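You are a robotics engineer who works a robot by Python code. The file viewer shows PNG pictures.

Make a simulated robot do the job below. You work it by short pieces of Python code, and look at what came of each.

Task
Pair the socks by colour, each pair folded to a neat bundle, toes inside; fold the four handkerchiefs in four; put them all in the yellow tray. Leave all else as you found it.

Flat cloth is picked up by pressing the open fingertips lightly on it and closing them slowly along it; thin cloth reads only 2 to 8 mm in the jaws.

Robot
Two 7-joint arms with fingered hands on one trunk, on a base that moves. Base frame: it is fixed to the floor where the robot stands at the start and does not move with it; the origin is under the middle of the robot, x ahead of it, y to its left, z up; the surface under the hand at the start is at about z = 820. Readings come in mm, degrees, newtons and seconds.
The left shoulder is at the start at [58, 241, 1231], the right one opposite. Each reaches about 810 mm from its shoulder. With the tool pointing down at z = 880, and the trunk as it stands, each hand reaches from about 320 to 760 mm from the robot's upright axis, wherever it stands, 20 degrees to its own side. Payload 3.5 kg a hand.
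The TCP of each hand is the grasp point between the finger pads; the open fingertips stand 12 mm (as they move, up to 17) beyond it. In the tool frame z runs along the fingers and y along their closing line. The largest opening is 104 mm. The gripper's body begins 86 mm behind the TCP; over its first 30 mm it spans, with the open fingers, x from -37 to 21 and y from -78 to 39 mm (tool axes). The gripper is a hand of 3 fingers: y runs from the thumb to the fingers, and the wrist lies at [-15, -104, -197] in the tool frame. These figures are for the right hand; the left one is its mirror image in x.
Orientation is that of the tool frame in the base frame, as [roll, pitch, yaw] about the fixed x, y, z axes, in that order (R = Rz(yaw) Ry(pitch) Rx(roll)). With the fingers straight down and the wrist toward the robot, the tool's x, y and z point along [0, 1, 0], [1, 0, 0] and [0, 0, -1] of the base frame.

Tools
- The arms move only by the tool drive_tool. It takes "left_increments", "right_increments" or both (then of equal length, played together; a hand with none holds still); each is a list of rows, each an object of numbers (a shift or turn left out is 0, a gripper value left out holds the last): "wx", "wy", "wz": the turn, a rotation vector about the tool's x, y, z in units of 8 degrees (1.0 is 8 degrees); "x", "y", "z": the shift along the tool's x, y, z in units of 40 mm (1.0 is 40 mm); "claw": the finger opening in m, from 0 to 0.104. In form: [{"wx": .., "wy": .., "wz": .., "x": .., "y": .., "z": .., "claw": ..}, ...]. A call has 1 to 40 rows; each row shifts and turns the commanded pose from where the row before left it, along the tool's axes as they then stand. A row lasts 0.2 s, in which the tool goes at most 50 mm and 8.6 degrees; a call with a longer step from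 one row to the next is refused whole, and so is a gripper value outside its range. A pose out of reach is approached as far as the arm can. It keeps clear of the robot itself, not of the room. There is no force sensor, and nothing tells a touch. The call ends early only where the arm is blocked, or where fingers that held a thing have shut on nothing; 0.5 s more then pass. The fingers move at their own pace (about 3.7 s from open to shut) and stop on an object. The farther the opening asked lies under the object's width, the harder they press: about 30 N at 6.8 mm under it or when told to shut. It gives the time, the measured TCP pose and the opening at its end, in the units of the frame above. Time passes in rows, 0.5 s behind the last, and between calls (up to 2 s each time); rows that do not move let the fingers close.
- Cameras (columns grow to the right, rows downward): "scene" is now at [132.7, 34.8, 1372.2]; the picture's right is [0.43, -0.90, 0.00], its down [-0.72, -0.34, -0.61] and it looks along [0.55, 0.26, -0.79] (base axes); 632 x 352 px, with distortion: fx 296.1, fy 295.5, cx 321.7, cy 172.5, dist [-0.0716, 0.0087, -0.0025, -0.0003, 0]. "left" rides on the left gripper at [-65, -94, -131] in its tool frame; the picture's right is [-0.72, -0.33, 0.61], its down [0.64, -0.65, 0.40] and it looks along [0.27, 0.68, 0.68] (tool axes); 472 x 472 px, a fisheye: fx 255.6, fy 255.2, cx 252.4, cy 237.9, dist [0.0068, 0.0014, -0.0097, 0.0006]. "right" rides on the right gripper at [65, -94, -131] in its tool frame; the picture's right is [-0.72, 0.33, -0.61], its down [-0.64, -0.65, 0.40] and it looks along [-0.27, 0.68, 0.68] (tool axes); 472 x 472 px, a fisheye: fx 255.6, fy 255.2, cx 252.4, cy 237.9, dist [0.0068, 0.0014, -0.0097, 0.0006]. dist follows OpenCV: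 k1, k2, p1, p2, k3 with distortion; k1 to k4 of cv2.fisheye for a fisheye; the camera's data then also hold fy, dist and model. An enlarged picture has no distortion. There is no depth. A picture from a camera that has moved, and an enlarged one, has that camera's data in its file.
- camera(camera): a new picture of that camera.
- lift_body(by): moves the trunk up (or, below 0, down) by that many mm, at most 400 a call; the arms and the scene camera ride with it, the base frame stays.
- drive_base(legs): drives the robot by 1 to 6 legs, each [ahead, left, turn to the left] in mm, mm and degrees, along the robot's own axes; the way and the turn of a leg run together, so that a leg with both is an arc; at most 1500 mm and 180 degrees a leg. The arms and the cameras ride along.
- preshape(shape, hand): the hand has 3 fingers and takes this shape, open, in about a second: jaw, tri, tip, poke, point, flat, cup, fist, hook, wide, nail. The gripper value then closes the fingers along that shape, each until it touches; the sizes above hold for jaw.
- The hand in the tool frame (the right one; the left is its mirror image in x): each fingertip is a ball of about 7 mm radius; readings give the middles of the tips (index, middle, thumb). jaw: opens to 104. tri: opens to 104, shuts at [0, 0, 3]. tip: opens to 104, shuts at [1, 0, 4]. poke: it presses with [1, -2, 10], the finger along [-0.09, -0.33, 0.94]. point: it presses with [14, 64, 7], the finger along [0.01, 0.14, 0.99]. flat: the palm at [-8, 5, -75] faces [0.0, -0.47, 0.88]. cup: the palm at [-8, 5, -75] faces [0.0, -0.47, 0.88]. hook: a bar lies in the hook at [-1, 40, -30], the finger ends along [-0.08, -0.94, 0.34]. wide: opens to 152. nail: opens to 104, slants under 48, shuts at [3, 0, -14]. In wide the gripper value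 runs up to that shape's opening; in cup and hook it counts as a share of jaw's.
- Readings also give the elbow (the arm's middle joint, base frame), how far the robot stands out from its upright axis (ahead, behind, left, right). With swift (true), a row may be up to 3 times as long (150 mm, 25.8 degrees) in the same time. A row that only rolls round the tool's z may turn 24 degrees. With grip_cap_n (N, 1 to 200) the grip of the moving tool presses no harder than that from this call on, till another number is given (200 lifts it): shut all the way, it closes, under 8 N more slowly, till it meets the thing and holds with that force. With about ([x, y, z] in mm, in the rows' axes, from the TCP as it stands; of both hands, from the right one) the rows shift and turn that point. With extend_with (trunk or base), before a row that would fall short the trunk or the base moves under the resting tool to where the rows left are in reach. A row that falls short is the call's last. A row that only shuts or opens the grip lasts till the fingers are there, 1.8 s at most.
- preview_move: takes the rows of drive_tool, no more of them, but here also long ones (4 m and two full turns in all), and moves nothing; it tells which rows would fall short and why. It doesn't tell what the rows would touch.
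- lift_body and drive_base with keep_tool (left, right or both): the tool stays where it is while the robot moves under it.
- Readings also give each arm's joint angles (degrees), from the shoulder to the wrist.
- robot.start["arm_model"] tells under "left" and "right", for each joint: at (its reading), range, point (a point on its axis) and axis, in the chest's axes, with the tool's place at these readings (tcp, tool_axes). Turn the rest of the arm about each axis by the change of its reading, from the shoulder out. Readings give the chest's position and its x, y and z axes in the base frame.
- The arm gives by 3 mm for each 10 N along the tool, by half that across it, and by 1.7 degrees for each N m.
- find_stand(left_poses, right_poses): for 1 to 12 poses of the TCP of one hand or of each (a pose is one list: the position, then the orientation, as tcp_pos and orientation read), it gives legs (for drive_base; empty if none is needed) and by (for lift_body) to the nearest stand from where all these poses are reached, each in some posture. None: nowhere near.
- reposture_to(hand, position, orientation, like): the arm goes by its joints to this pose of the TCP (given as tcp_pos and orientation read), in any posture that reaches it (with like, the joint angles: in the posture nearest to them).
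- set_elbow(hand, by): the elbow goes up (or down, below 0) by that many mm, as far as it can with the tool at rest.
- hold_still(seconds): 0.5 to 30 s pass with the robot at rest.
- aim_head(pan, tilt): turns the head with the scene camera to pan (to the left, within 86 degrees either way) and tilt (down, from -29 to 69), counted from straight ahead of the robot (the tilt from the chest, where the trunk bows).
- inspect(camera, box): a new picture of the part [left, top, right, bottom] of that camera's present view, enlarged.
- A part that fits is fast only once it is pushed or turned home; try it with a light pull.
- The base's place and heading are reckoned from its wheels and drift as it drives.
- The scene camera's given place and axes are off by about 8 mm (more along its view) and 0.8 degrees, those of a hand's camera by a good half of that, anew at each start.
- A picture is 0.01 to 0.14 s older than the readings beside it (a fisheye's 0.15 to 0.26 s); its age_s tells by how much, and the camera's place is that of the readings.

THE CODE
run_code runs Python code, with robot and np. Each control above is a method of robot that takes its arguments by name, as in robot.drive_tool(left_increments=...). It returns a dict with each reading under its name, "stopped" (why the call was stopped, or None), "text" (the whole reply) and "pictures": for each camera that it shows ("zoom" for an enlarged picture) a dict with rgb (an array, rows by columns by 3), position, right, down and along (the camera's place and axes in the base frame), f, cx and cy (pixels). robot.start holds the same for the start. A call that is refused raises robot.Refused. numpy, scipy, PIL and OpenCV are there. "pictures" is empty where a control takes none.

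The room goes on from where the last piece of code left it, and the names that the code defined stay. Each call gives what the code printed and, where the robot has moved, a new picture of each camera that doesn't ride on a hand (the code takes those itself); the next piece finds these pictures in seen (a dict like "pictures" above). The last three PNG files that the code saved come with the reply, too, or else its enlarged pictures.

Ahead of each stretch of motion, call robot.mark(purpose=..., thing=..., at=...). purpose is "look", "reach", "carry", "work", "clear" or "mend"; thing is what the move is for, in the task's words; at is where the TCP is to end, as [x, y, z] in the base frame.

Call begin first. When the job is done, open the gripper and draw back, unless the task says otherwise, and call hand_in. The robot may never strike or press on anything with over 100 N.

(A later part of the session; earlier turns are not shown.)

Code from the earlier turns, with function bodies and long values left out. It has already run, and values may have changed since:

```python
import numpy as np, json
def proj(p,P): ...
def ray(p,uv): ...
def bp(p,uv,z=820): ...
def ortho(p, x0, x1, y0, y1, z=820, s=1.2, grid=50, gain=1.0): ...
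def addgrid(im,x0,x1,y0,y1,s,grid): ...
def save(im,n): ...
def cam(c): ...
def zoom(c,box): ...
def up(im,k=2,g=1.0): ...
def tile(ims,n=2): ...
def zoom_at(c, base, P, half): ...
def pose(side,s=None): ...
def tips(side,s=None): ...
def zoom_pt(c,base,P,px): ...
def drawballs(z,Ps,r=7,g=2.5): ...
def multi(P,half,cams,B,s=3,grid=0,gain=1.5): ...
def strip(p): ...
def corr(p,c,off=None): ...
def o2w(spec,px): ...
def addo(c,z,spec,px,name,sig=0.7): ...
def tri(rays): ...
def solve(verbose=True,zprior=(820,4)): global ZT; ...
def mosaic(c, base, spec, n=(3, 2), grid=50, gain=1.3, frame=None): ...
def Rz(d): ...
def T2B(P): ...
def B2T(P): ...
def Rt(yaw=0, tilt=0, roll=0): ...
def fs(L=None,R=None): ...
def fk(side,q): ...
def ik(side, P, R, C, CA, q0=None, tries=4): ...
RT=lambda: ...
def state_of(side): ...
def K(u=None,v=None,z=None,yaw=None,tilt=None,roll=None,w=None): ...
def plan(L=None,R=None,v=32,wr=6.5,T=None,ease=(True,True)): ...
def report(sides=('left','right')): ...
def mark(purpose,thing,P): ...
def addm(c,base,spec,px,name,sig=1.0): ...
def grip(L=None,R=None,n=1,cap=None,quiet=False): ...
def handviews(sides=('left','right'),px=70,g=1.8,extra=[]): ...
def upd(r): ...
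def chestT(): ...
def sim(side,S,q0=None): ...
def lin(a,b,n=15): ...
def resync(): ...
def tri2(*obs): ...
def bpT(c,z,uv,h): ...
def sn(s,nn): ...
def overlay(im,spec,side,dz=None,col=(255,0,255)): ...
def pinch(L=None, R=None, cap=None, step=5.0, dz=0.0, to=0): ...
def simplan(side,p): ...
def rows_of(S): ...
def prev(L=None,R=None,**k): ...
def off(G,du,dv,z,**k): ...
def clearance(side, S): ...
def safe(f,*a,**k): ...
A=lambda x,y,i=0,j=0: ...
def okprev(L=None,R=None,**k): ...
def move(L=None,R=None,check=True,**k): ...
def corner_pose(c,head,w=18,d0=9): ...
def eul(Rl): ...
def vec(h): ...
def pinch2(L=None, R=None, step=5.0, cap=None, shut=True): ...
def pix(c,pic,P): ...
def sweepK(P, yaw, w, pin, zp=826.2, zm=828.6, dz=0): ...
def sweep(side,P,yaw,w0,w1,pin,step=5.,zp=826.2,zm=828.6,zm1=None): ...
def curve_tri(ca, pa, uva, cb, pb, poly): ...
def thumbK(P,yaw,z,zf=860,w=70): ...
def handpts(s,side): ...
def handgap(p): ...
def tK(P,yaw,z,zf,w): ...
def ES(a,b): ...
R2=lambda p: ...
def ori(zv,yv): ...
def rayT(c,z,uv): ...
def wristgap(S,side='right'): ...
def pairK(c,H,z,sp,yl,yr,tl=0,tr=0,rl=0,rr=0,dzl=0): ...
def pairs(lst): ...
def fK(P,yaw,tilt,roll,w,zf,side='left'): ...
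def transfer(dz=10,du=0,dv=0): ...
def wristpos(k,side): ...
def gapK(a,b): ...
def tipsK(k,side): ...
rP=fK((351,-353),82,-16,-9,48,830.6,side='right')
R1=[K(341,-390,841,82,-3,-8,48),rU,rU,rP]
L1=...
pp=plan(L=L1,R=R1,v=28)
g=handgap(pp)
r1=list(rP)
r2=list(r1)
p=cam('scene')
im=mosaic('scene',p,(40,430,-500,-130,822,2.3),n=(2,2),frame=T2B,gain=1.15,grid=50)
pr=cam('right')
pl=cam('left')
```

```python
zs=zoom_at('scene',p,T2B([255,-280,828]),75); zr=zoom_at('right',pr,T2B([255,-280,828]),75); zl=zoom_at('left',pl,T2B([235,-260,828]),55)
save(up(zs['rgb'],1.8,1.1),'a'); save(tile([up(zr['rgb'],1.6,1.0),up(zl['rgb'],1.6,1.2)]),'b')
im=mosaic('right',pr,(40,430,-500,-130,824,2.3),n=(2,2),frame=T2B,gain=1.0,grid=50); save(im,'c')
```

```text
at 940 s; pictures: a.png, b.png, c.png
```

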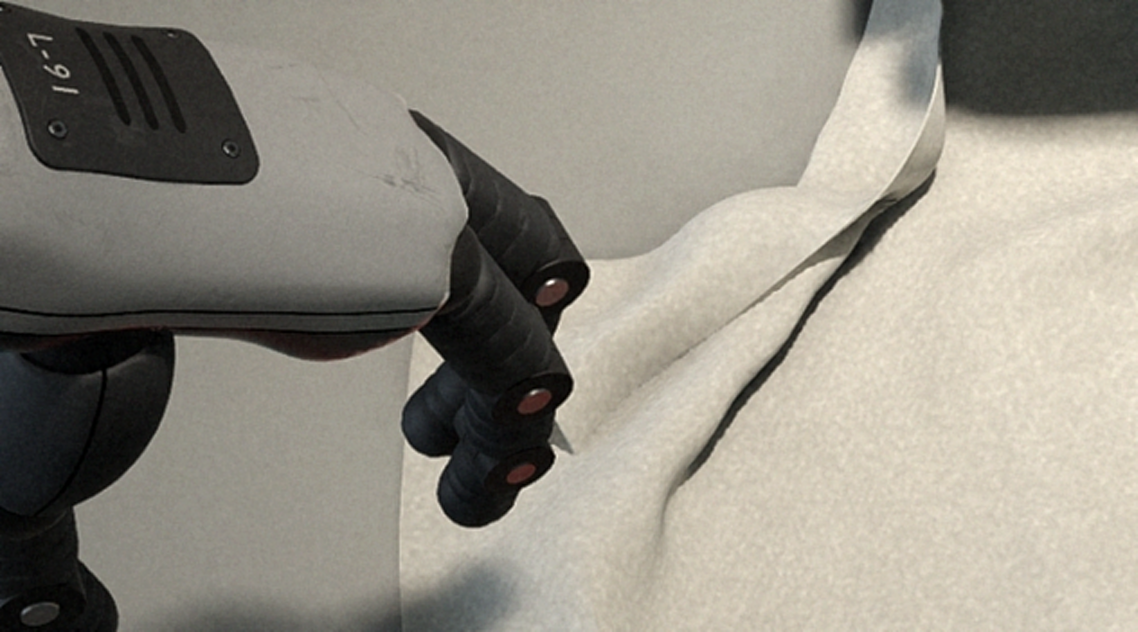

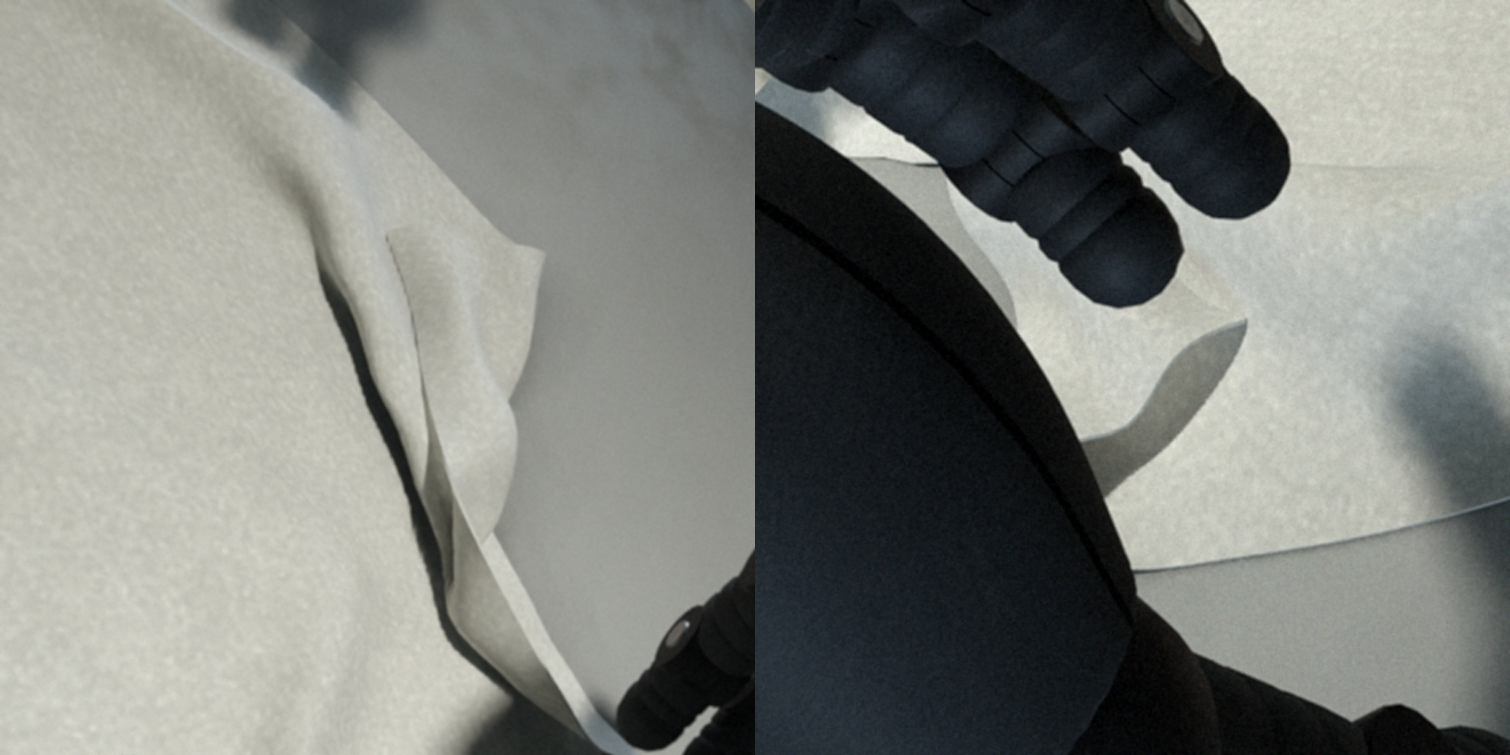

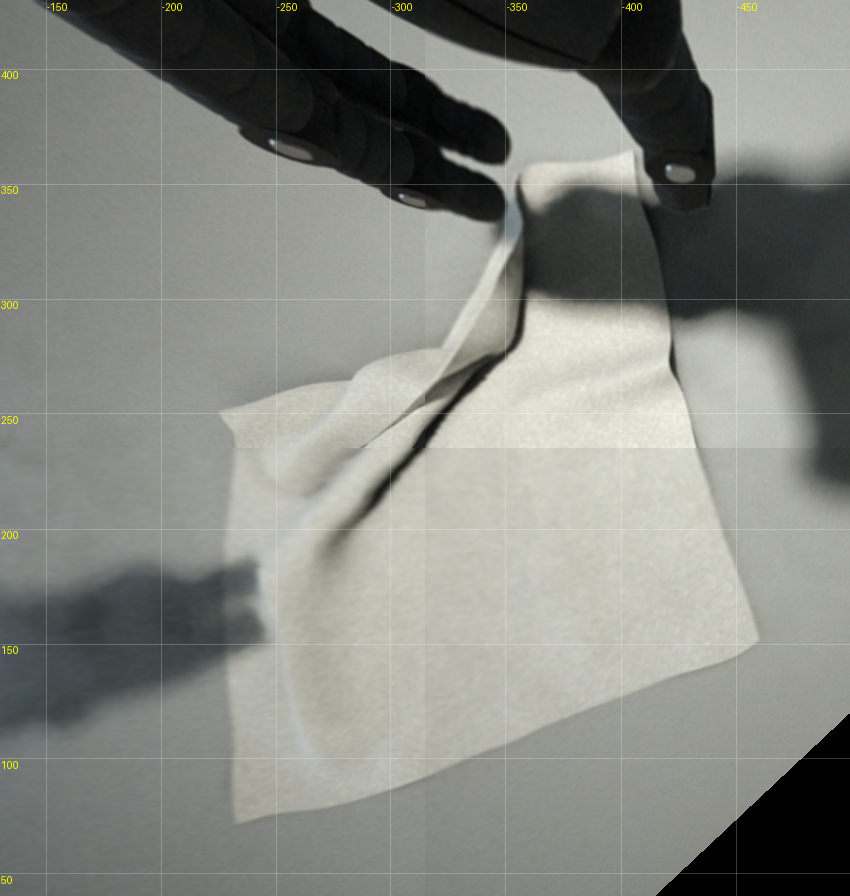

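```python
s0=fK((238,-265),-92,-14,2,44,828.2); s1=fK((288,-180),-90,-14,5,44,828.2); s2=fK((310,-142),-88,-14,7,44,828.4); s3=fK((300,-120),-86,-12,7,44,880)
for s in (s0,s1,s2): print(np.round(s,1),tipsK(s,'left').tolist())
s0u=list(s0); s0u[2]+=30
rp=K(172,-388,828.6,62,0.8,0,48); print(tipsK(rp,'right'))
La=[K(205,-222,895,-84,-8,1,44),s0u,s0]; Ra=[K(215,-400,882,68,0,0,48),K(172,-388,850,62,0.8,0,48),rp]
prev(L=La+[s1,s2,s3],R=Ra+[rp,rp,rp],v=28); print(handgap(plan(L=La+[s1,s2,s3],R=Ra+[rp,rp,rp],v=28)))
```

```text
[ 236.3 -237.8  839.2  -92.   -14.     2.    44. ] [[229.5, -264.7, 828.1], [246.5, -265.3, 828.3], [237.5, -207.5, 843.9]]
[ 285.1 -152.8  839.1  -90.   -14.     5.    44. ] [[279.5, -179.9, 827.7], [296.5, -180.1, 828.7], [285.4, -122.6, 843.7]]
[ 306.1 -114.9  839.2  -88.   -14.     7.    44. ] [[301.5, -142.1, 827.6], [318.5, -141.9, 829.2], [305.3, -84.7, 843.8]]
[[ 181.3 -357.8  825. ]
 [ 196.3 -365.7  824.6]
 [ 156.8 -416.7  825.3]]
15 rows ['every row is in reach']
right max err 0.1 elbow v min -685.0 end [ -53. -680. 1107.] q [ 57.  54. -78. 103.  74. -39. -18.]
[144. 128. 101.  71.  47.  26.  23.  23.  32.  61.  97. 129. 159. 171. 179. 185.]
at 940 s; pictures: scene
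```

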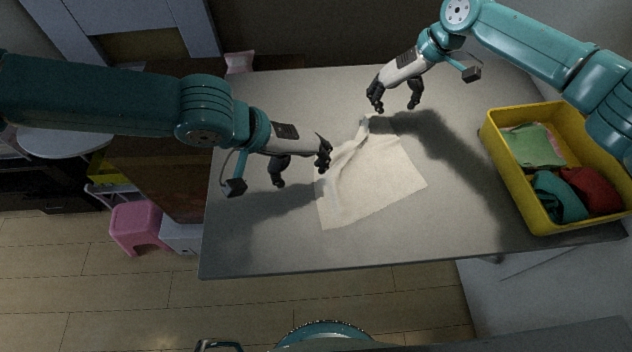

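```python
mark('reach','white handkerchief',s0)
move(L=La,R=Ra,v=28)
mark('work','white handkerchief',s2)
move(L=[s1,s2,s3],v=[20,20,26])
p=cam('scene'); im=mosaic('scene',p,(40,430,-500,-100,822,2.2),n=(2,2),frame=T2B,gain=1.1,grid=50); save(im,'a')
pr=cam('right'); pl=cam('left'); save(tile([up(pl['rgb'],1.5,1.1),up(pr['rgb'],1.5,1.1)]),'b')
```

```text
t 942.1 rows 8
left cmd [ 236.3 -237.8  839.2  -92.   -14.     2.    44. ] meas [ 235.6 -237.8  839.7  -91.9  -13.9    2.1   44. ] tipz [828.4 828.4 843.9] elbow [  85.   17. 1167.]
right cmd [ 172.  -388.   828.6   62.     0.8    0.    48. ] meas [ 172.2 -387.3  832.4   62.     0.5   -0.1   48.6] tipz [828.8 828.8 828.2] elbow [ -52. -680. 1109.]
t 944.8 rows 11
left cmd [295.1 -92.7 889.8 -86.  -12.    7.   44. ] meas [294.8 -92.  889.5 -86.  -12.2   7.3  44.8] tipz [879.1 880.  892.9] elbow [  73.  129. 1199.]
at 945 s; pictures: scene, a.png, b.png
```

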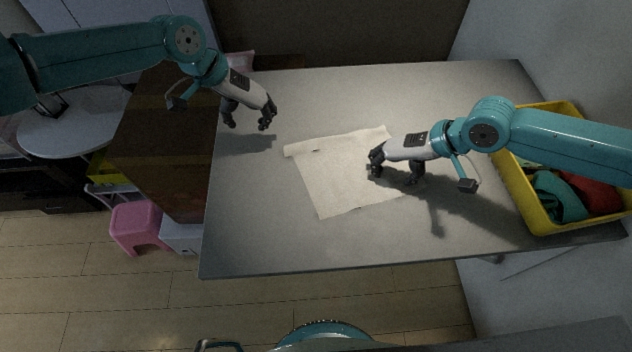

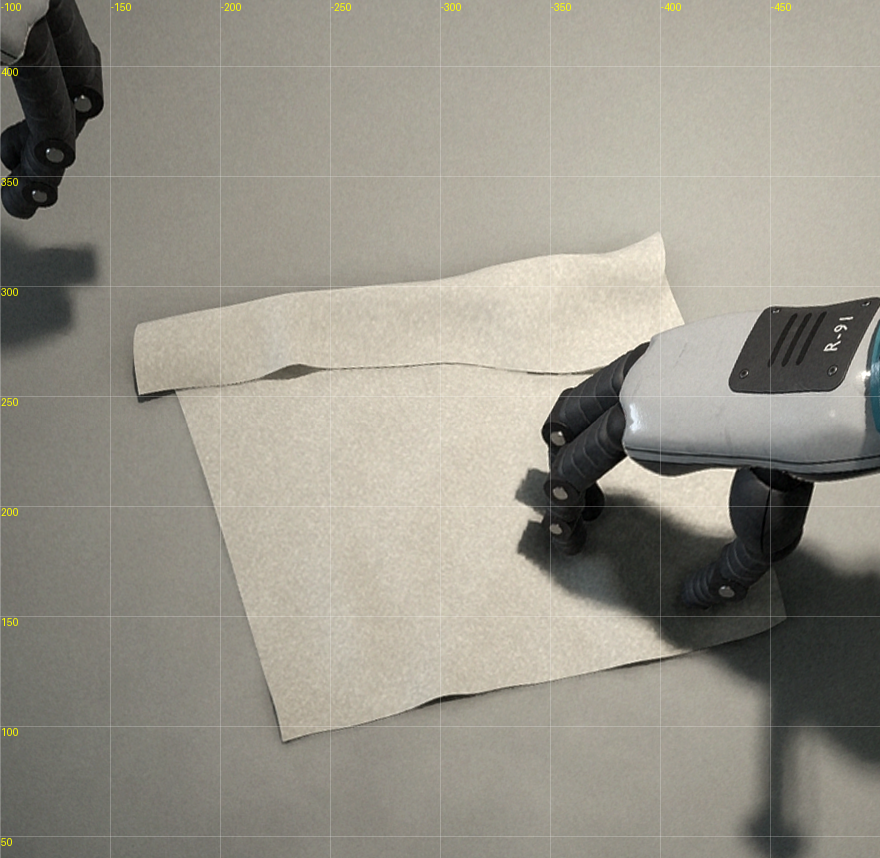

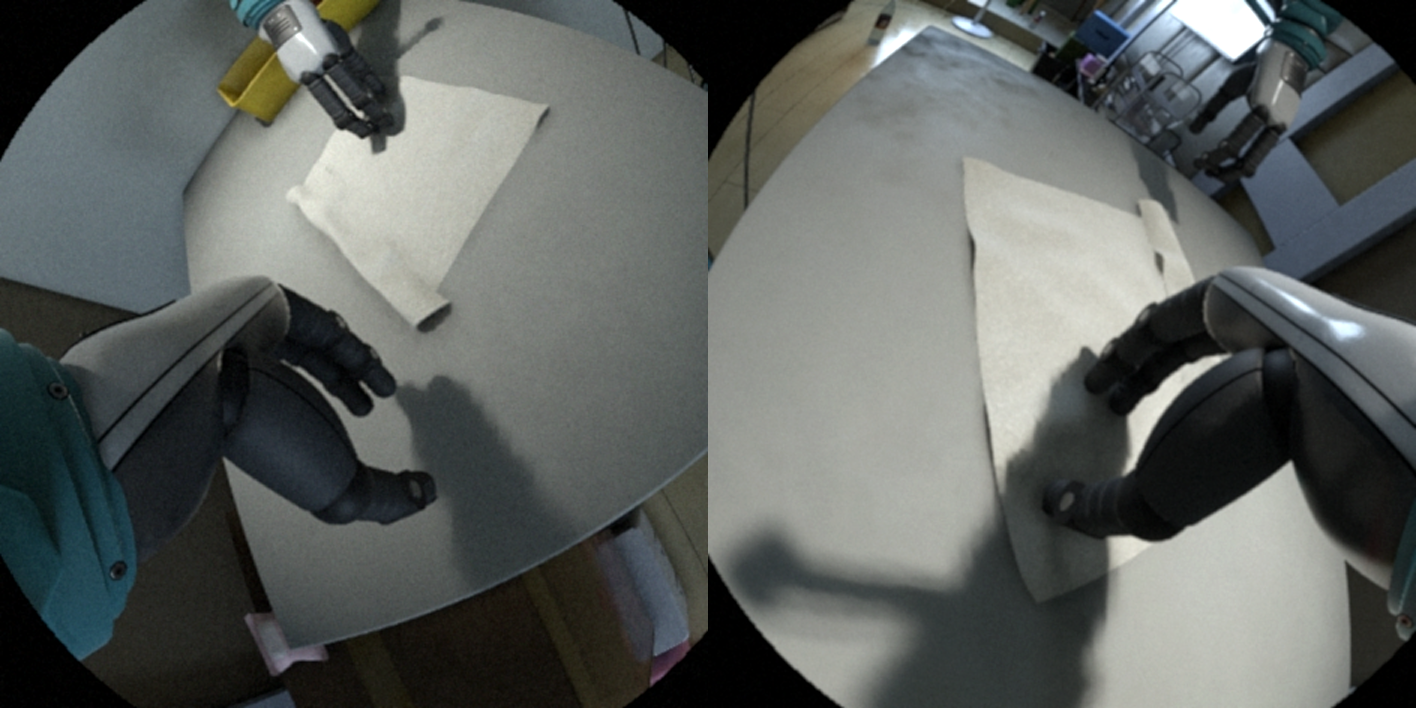

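```python
Ld=[K(230,-150,895,-88,-5,3,96),K(150,-205,885,-90,0.5,0,96)]; Rd=[K(135,-388,829.2,54.5,0.8,0),K(98,-388,829.2,47,0.8,0)]
pp=plan(L=Ld,R=Rd,v=16); print(handgap(pp))
mark('work','white handkerchief',[98,-388,829])
move(L=Ld,R=Rd,v=18)
p=cam('scene'); im=mosaic('scene',p,(20,380,-500,-130,822,2.3),n=(2,2),frame=T2B,gain=1.1,grid=50); save(im,'a')
pr=cam('right'); pl=cam('left'); save(tile([up(pl['rgb'],1.5,1.1),up(pr['rgb'],1.5,1.1)]),'b')
```

```text
[185. 181. 174. 164. 154. 144. 135. 126. 116. 106.  96.  88.  82.  78.]
t 947.6 rows 12
left cmd [ 150.  -205.   885.   -90.     0.5    0.    96. ] meas [ 149.5 -205.1  884.1  -89.8    0.4    0.1   96.4] tipz [880.6 880.6 881. ] elbow [  70.  137. 1198.]
right cmd [  98.  -388.   829.2   47.     0.8    0.    48. ] meas [  98.4 -386.8  832.5   47.3    0.6   -0.3   48.2] tipz [828.9 829.  828.9] elbow [-103. -706. 1103.]
at 948 s; pictures: scene, a.png, b.png
```

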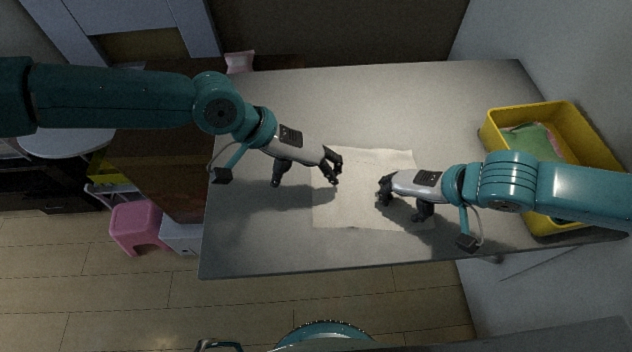

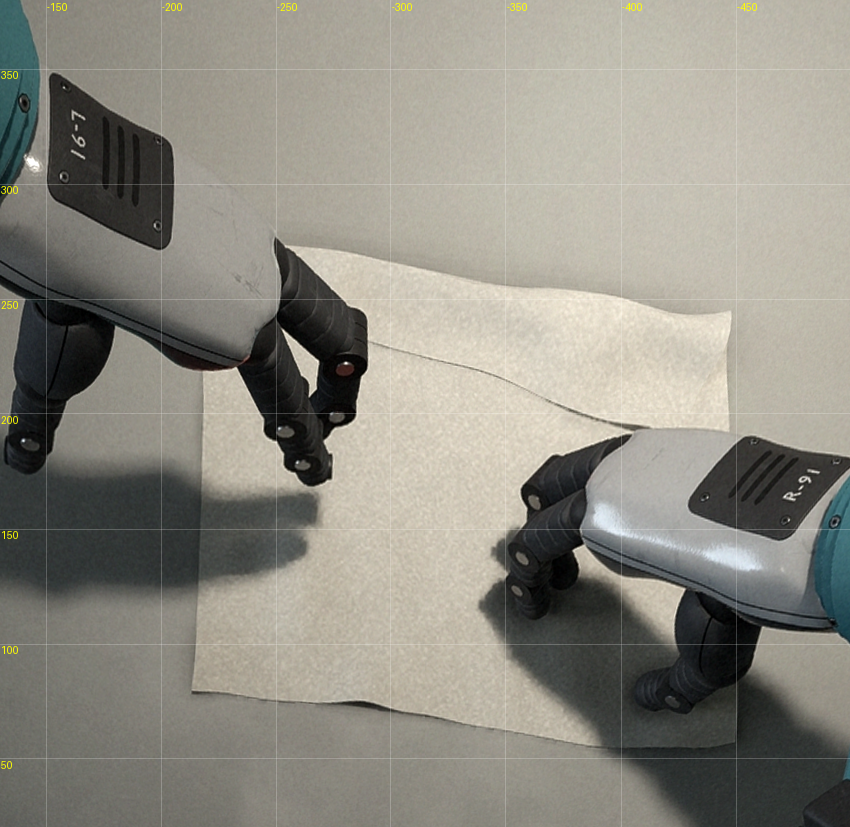

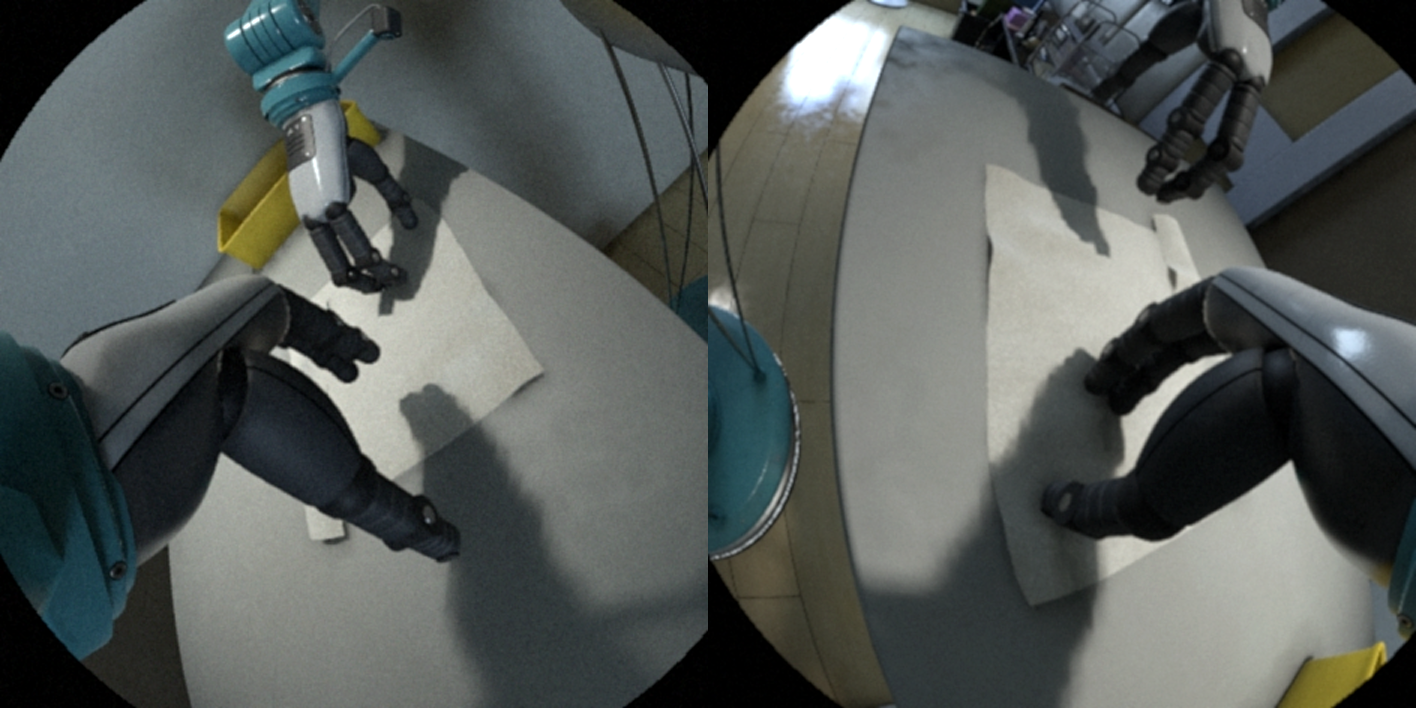

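```python
print(tipsK(K(229,-330,832,73,0.6,2,104),'right'))
Ra=[K(102,-388,856,48,0.8,0,104),K(185,-372,868,62,0.6,2,104),K(226,-335,862,72,0.6,3,104),K(228,-332,852,73,0.6,3,104),K(228,-332,850,73,0.6,3,104)]
La=[K(148,-206,885,-90,0.5,0,96),K(130,-222,880,-91,0.5,1,96),K(110,-290,866,-93,0.5,2,96),K(106,-324,848,-94,0.5,2,96),K(106,-324,828.4,-94,0.5,2,96)]
prev(L=La,R=Ra,v=28); g=handgap(plan(L=La,R=Ra,v=28)); print(g); print(tipsK(La[-1],'left'))
```

```text
[[ 240.4 -271.7  828.8]
 [ 256.6 -276.7  827.8]
 [ 211.2 -387.8  828.6]]
11 rows ['every row is in reach']
right max err 0.5 elbow v min -710.0 end [  10. -615. 1104.] q [ 65.  38. -78.  83.  92. -50. -38.]
[78. 71. 65. 56. 53. 60. 61. 62. 54. 35. 37. 43.]
[[  96.3 -378.5  824.7]
 [ 113.3 -379.7  824.9]
 [ 110.  -267.7  825.1]]
at 948 s; pictures: scene
```

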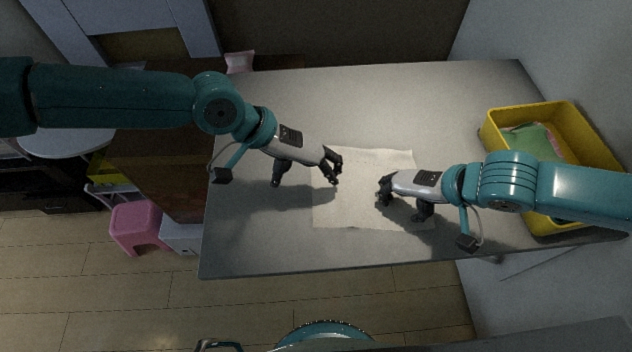

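```python
Ra[0][6]=48
mark('reach','white handkerchief',[228,-332,832])
try: move(L=La,R=Ra,v=26)
except RuntimeError as e:
    print(e); resync()
p=cam('scene'); im=mosaic('scene',p,(20,380,-500,-130,824,2.3),n=(2,2),frame=T2B,gain=1.1,grid=50); save(im,'a')
pr=cam('right'); pl=cam('left'); 
im2=mosaic('right',pr,(120,340,-480,-180,825,2.8),n=(2,2),frame=T2B,gain=1.1,grid=50); save(im2,'c')
save(tile([up(pl['rgb'],1.5,1.1),up(pr['rgb'],1.5,1.1)]),'b'); print(B2T(tips('right')).round(1))
```

```text
t 950.3 rows 11
left cmd [ 106.  -324.   828.4  -94.     0.5    2.    96. ] meas [ 106.3 -325.3  830.8  -94.     0.6    2.3   96.2] tipz [827.2 827.9 827.3] elbow [  83.   23. 1162.]
right cmd [ 228.  -332.   850.    73.     0.6    3.   104. ] meas [ 227.1 -332.   851.    72.9    0.6    3.2   96.8] tipz [849.2 846.5 848.5] elbow [   8. -614. 1099.]
[[ 239.1 -274.2  849.2]
 [ 254.1 -279.   846.5]
 [ 209.8 -388.9  848.5]]
at 956 s; pictures: scene, a.png, c.png, b.png
```

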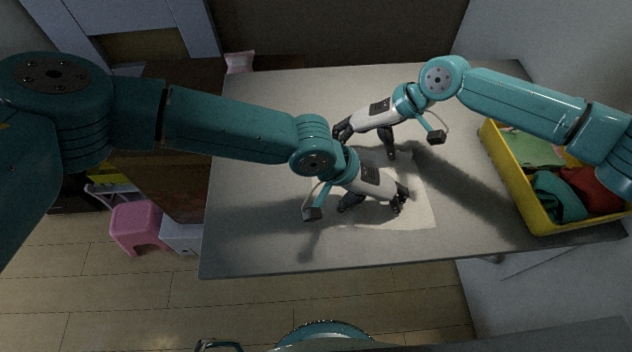

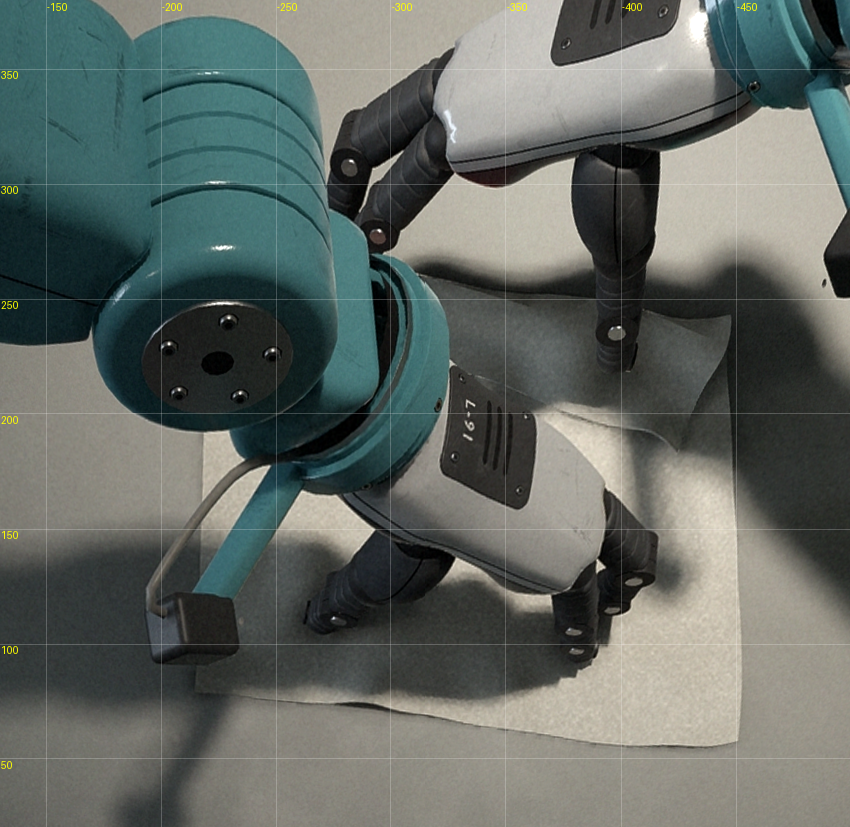

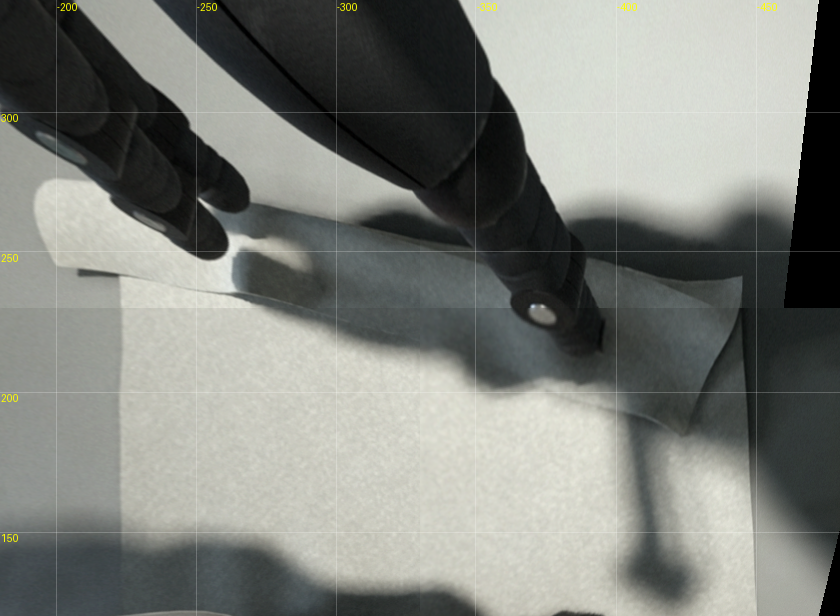

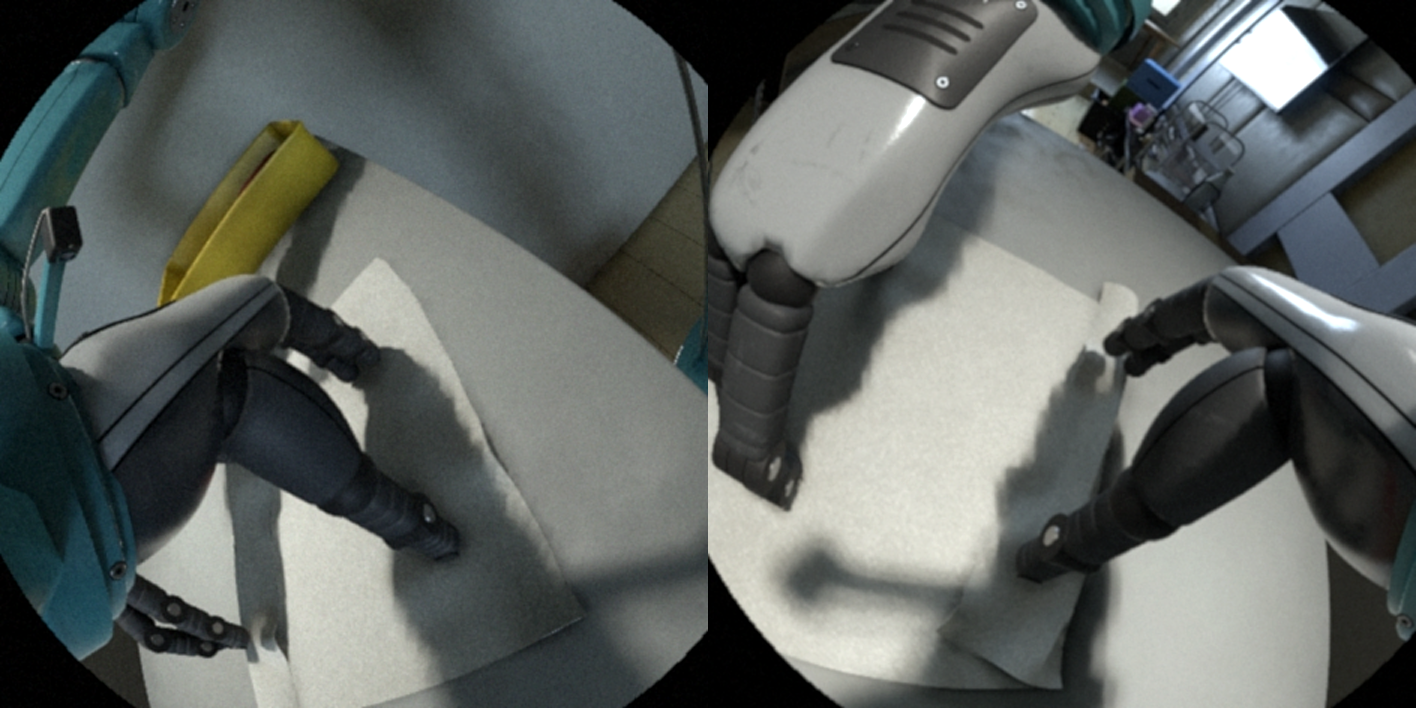

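```python
r=robot.hold_still(seconds=0.5) if False else None
m=state_of('right'); Tt=(B2T(tips('right'))-m[:3])@Rt(*m[3:6]); print(Tt.round(1), m[6])
Tt2=Tt.copy(); Tt2[:2,1]=59; Tt2[2,1]=-60
from scipy.optimize import brentq
def two(Pi,yaw,roll,zi,zt):
    f=lambda a:(Rt(yaw,a,roll)@(Tt2[0]-Tt2[2]))[2]-(zi-zt)
    a=brentq(f,-20,20); t=np.array([Pi[0],Pi[1],zi])-Rt(yaw,a,roll)@Tt2[0]
    return K(t[0],t[1],t[2],yaw,a,roll,104)
k0=two((245,-260),73.5,-8,827.0,827.0); k1=two((290,-273),79,-9,827.0,827.0); k2=two((340,-286),85,-12,827.0,827.0); k3=two((345,-300),85,-12,880,880)
for k in (k0,k1,k2): print(np.round(k,1),(np.array(k[:3])+Tt2@Rt(*k[3:6]).T).round(1).tolist())
k0u=list(k0); k0u[2]+=12
lp=K(106,-324,827.4,-94,0.5,2,96)
prev(L=[lp]*5,R=[k0u,k0,k1,k2,k3],v=20); print(handgap(plan(L=[lp]*5,R=[k0u,k0,k1,k2,k3],v=20)))
```

```text
[[  5.4  58.7   2.7]
 [-10.5  58.5   4.5]
 [ -0.3 -59.5   1.9]] 96.8
[ 233.  -318.   829.6   73.5    0.8   -8.   104. ] [[245.0, -260.0, 827.0], [260.3, -264.5, 827.4], [216.5, -375.7, 827.0]]
[ 283.6 -331.9  829.7   79.     0.8   -9.   104. ] [[290.0, -273.0, 827.0], [305.7, -276.1, 827.7], [272.7, -390.9, 827.0]]
[ 339.6 -345.2  829.8   85.     0.9  -12.   104. ] [[340.0, -286.0, 827.0], [355.9, -287.4, 828.5], [335.0, -405.0, 827.0]]
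12 rows ['every row is in reach']
right max err 0.4 elbow v min -617.0 end [  50. -559. 1122.] q [ 72.  26. -71.  54. 100. -57. -75.]
[ 43.  30.  13.   2.  12.  36.  60.  85. 105. 113. 121. 130. 137.]
at 958 s; pictures: scene
```

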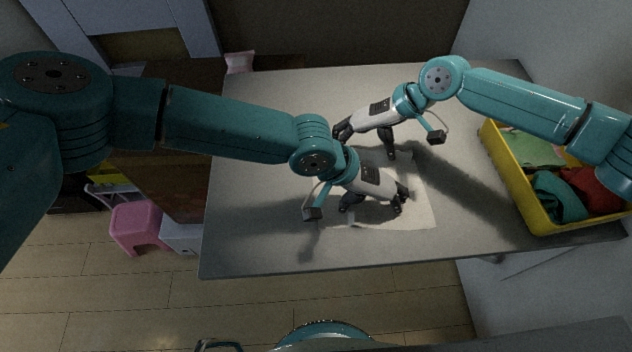

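```python
def two(Pi,yaw,roll,zi,zt):
    lo=lambda a:min((Rt(yaw,a,roll)@Tt2[0])[2],(Rt(yaw,a,roll)@Tt2[1])[2])
    f=lambda a:lo(a)-(Rt(yaw,a,roll)@Tt2[2])[2]-(zi-zt)
    a=brentq(f,-20,20); t=np.array([Pi[0],Pi[1],0.])-Rt(yaw,a,roll)@Tt2[0]; t[2]=zi-lo(a)
    return K(t[0],t[1],t[2],yaw,a,roll,104)
k0=two((241,-262),75,1.5,827.0,827.0); k1=two((290,-274),80,-7,827.0,827.0); k2=two((340,-286),85,-12,827.0,827.0); k3=two((330,-300),85,-8,880,880)
for k in (k0,k1,k2): print(np.round(k,1),(np.array(k[:3])+Tt2@Rt(*k[3:6]).T).round(1).tolist())
k0u=list(k0); k0u[2]+=10
g=handgap(plan(L=[lp]*5,R=[k0u,k0,k1,k2,k3],v=20)); print(g)
if g.min()>=20:
    mark('work','white handkerchief',k2)
    move(L=[lp,lp],R=[k0u,k0],v=16)
    move(R=[k1,k2,k3],v=[18,18,26])
    p=cam('scene'); im=mosaic('scene',p,(20,380,-500,-130,824,2.3),n=(2,2),frame=T2B,gain=1.1,grid=50); save(im,'a')
    pr=cam('right'); pl=cam('left'); save(tile([up(pl['rgb'],1.5,1.1),up(pr['rgb'],1.5,1.1)]),'b')
```

```text
[ 231.  -320.4  830.4   75.     1.4    1.5  104. ] [[241.0, -262.0, 829.2], [256.3, -266.1, 827.0], [215.7, -378.4, 827.0]]
[ 284.7 -333.   829.6   80.     0.7   -7.   104. ] [[290.0, -274.0, 827.0], [305.8, -276.8, 827.2], [274.8, -392.2, 827.0]]
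[ 339.6 -345.2  829.8   85.     0.9  -12.   104. ] [[340.0, -286.0, 827.0], [355.9, -287.4, 828.5], [335.0, -405.0, 827.0]]
[ 43.  37.  27.  30.  42.  58.  75.  96. 110. 113. 120. 129. 135.]
t 959.5 rows 3
left cmd [ 106.  -324.   827.4  -94.     0.5    2.    96. ] meas [ 107.  -326.   830.9  -94.     0.7    2.4   90.8] tipz [827.7 828.1 827.6] elbow [  84.   22. 1161.]
right cmd [ 231.  -320.4  830.4   75.     1.4    1.5  104. ] meas [ 230.4 -320.2  832.1   75.     1.4    1.5   96.8] tipz [831.  828.8 829.4] elbow [   9. -602. 1088.]
t 962.3 rows 10
right cmd [ 329.8 -359.2  882.6   85.     0.8   -8.   104. ] meas [ 329.4 -359.1  883.2   84.8    0.7   -7.9   95. ] tipz [880.5 880.9 881.1] elbow [  48. -561. 1120.]
at 966 s; pictures: scene, a.png, b.png
```

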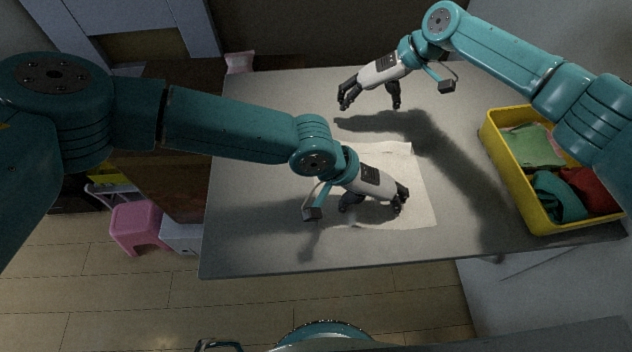

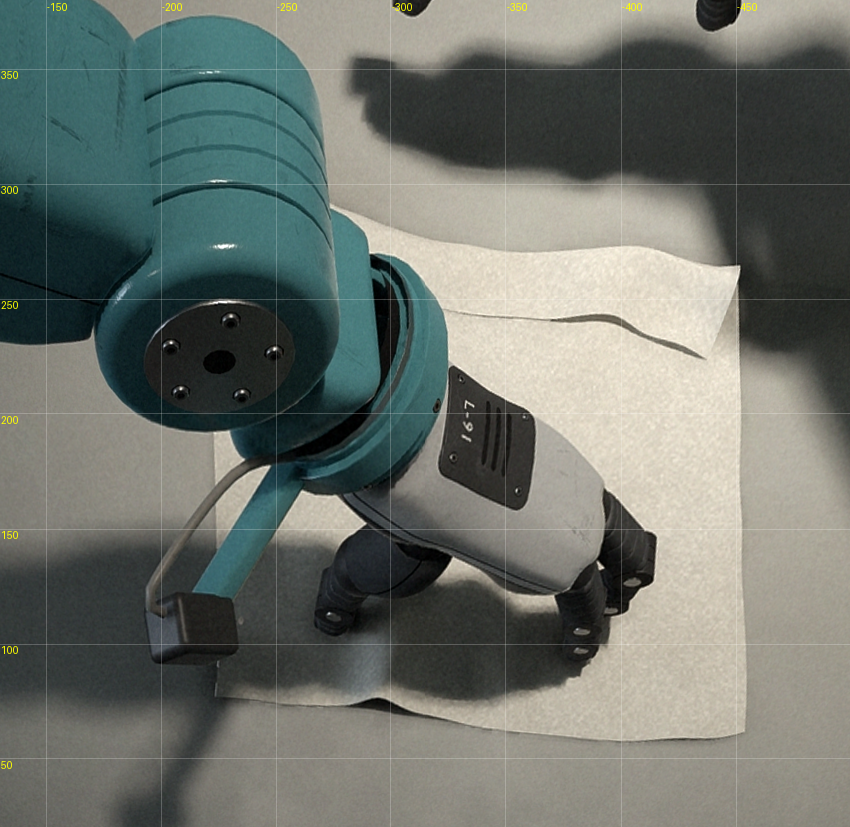

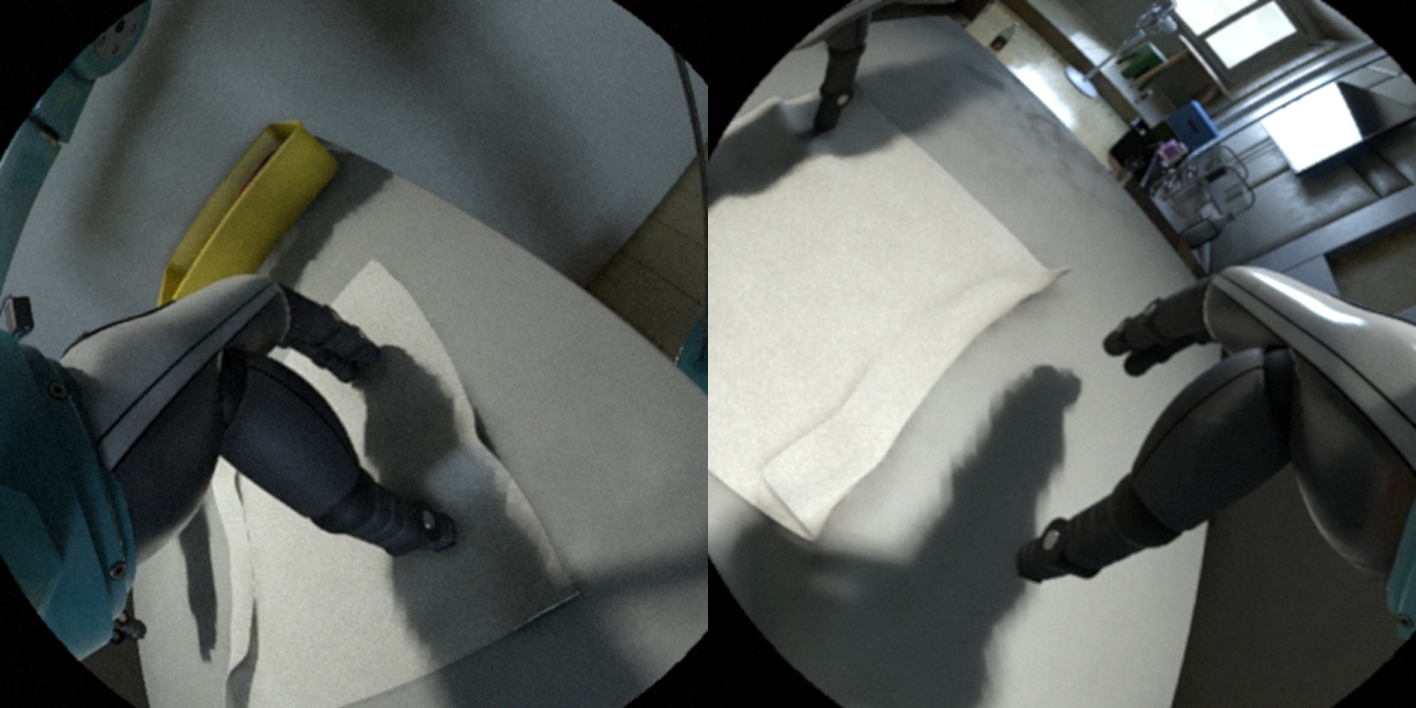

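```python
im2=mosaic('right',pr,(170,350,-480,-190,825,3.4),n=(2,2),frame=T2B,gain=1.0,grid=25)
g=im2.astype(float); g=np.clip((g-150)*2.6+60,0,255).astype(np.uint8)
save(im2,'a'); save(g,'b')
```

```text
at 969 s; pictures: a.png, b.png
```

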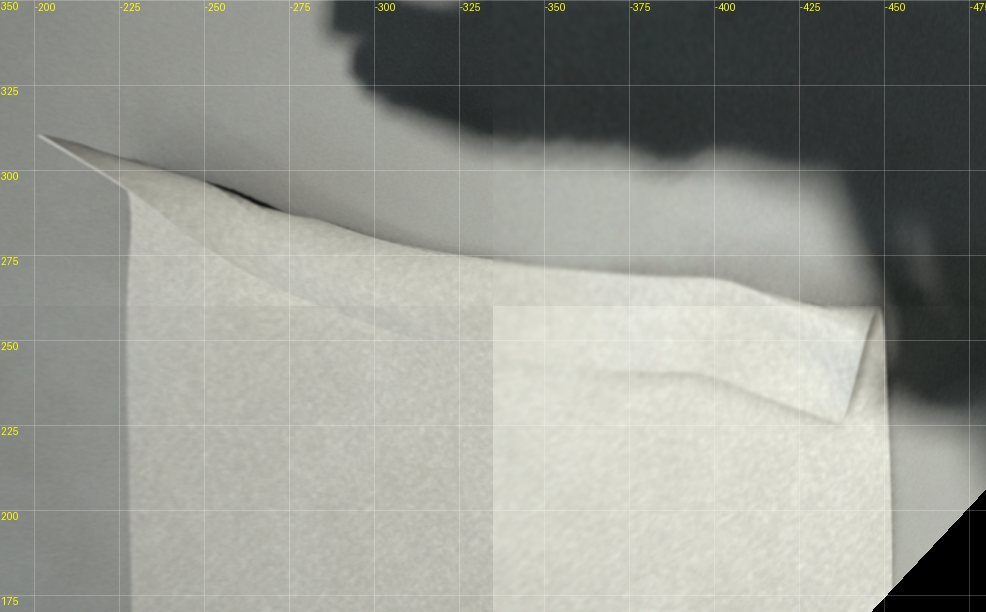

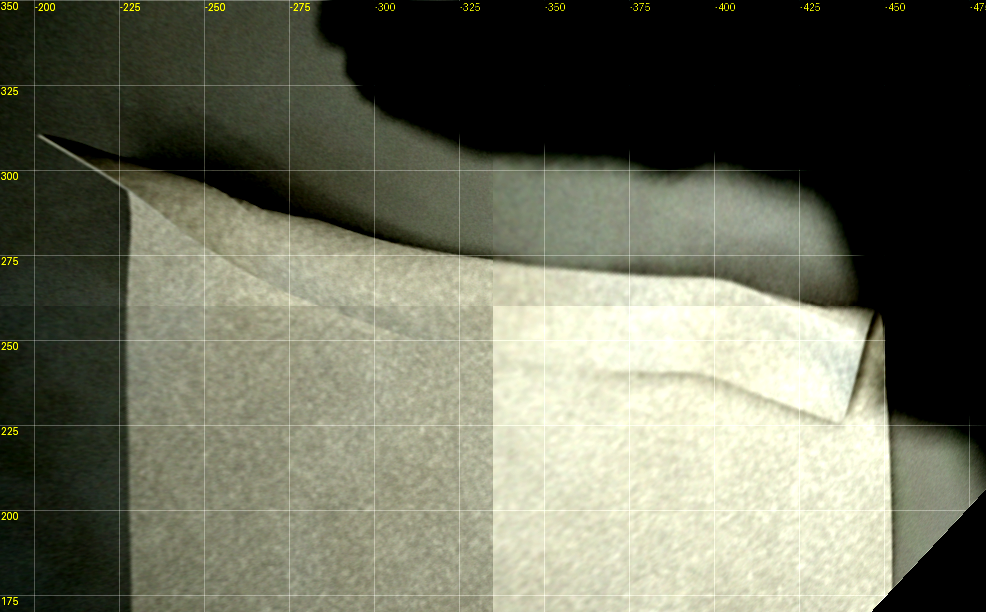

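```python
k0=two((258,-301),80,-7,827.0,826.8); k1=two((305,-307),81.5,-9,827.0,826.8); k2=two((322,-309),82,-11,829.5,829.5); k3=two((338,-312),83,-11,845,845); k4=two((315,-350),83,-6,885,885)
for k in (k0,k1,k2): print(np.round(k,1),(np.array(k[:3])+Tt2@Rt(*k[3:6]).T).round(1).tolist())
k0u=list(k0); k0u[2]+=24; ka=list(k0); ka[2]+=44; ka[0]+=25
g=handgap(plan(L=[lp]*7,R=[ka,k0u,k0,k1,k2,k3,k4],v=20)); print(g)
if g.min()>=20:
    mark('work','white handkerchief',k2)
    move(R=[ka,k0u,k0],v=24)
    move(R=[k1,k2,k3,k4],v=[14,8,14,26])
    p=cam('scene'); im=mosaic('scene',p,(20,380,-500,-130,824,2.3),n=(2,2),frame=T2B,gain=1.1,grid=50); save(im,'a')
    pr=cam('right'); pl=cam('left'); save(tile([up(pl['rgb'],1.5,1.1),up(pr['rgb'],1.5,1.1)]),'b')
```

```text
[ 252.7 -360.   829.5   80.     0.8   -7.   104. ] [[258.0, -301.0, 827.0], [273.8, -303.8, 827.2], [242.8, -419.2, 826.8]]
[ 301.1 -366.1  829.6   81.5    0.9   -9.   104. ] [[305.0, -307.0, 827.0], [320.8, -309.4, 827.7], [292.9, -425.5, 826.8]]
[ 318.5 -368.1  832.3   82.     0.9  -11.   104. ] [[322.0, -309.0, 829.5], [337.8, -311.2, 830.8], [310.8, -427.6, 829.5]]
[135. 126. 112.  97.  84.  70.  61.  62.  76.  93. 105. 123. 130. 140. 151. 154.]
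t 970.8 rows 6
right cmd [ 252.7 -360.   829.5   80.     0.8   -7.   104. ] meas [ 252.3 -359.6  831.1   80.     0.9   -7.    95. ] tipz [828.7 828.8 828.9] elbow [   2. -619. 1094.]
t 974.1 rows 12
right cmd [ 312.9 -409.2  887.6   83.     0.7   -6.   104. ] meas [ 312.5 -409.4  888.9   82.9    0.5   -6.   104. ] tipz [886.2 886.  886.4] elbow [  31. -601. 1125.]
at 978 s; pictures: scene, a.png, b.png
```

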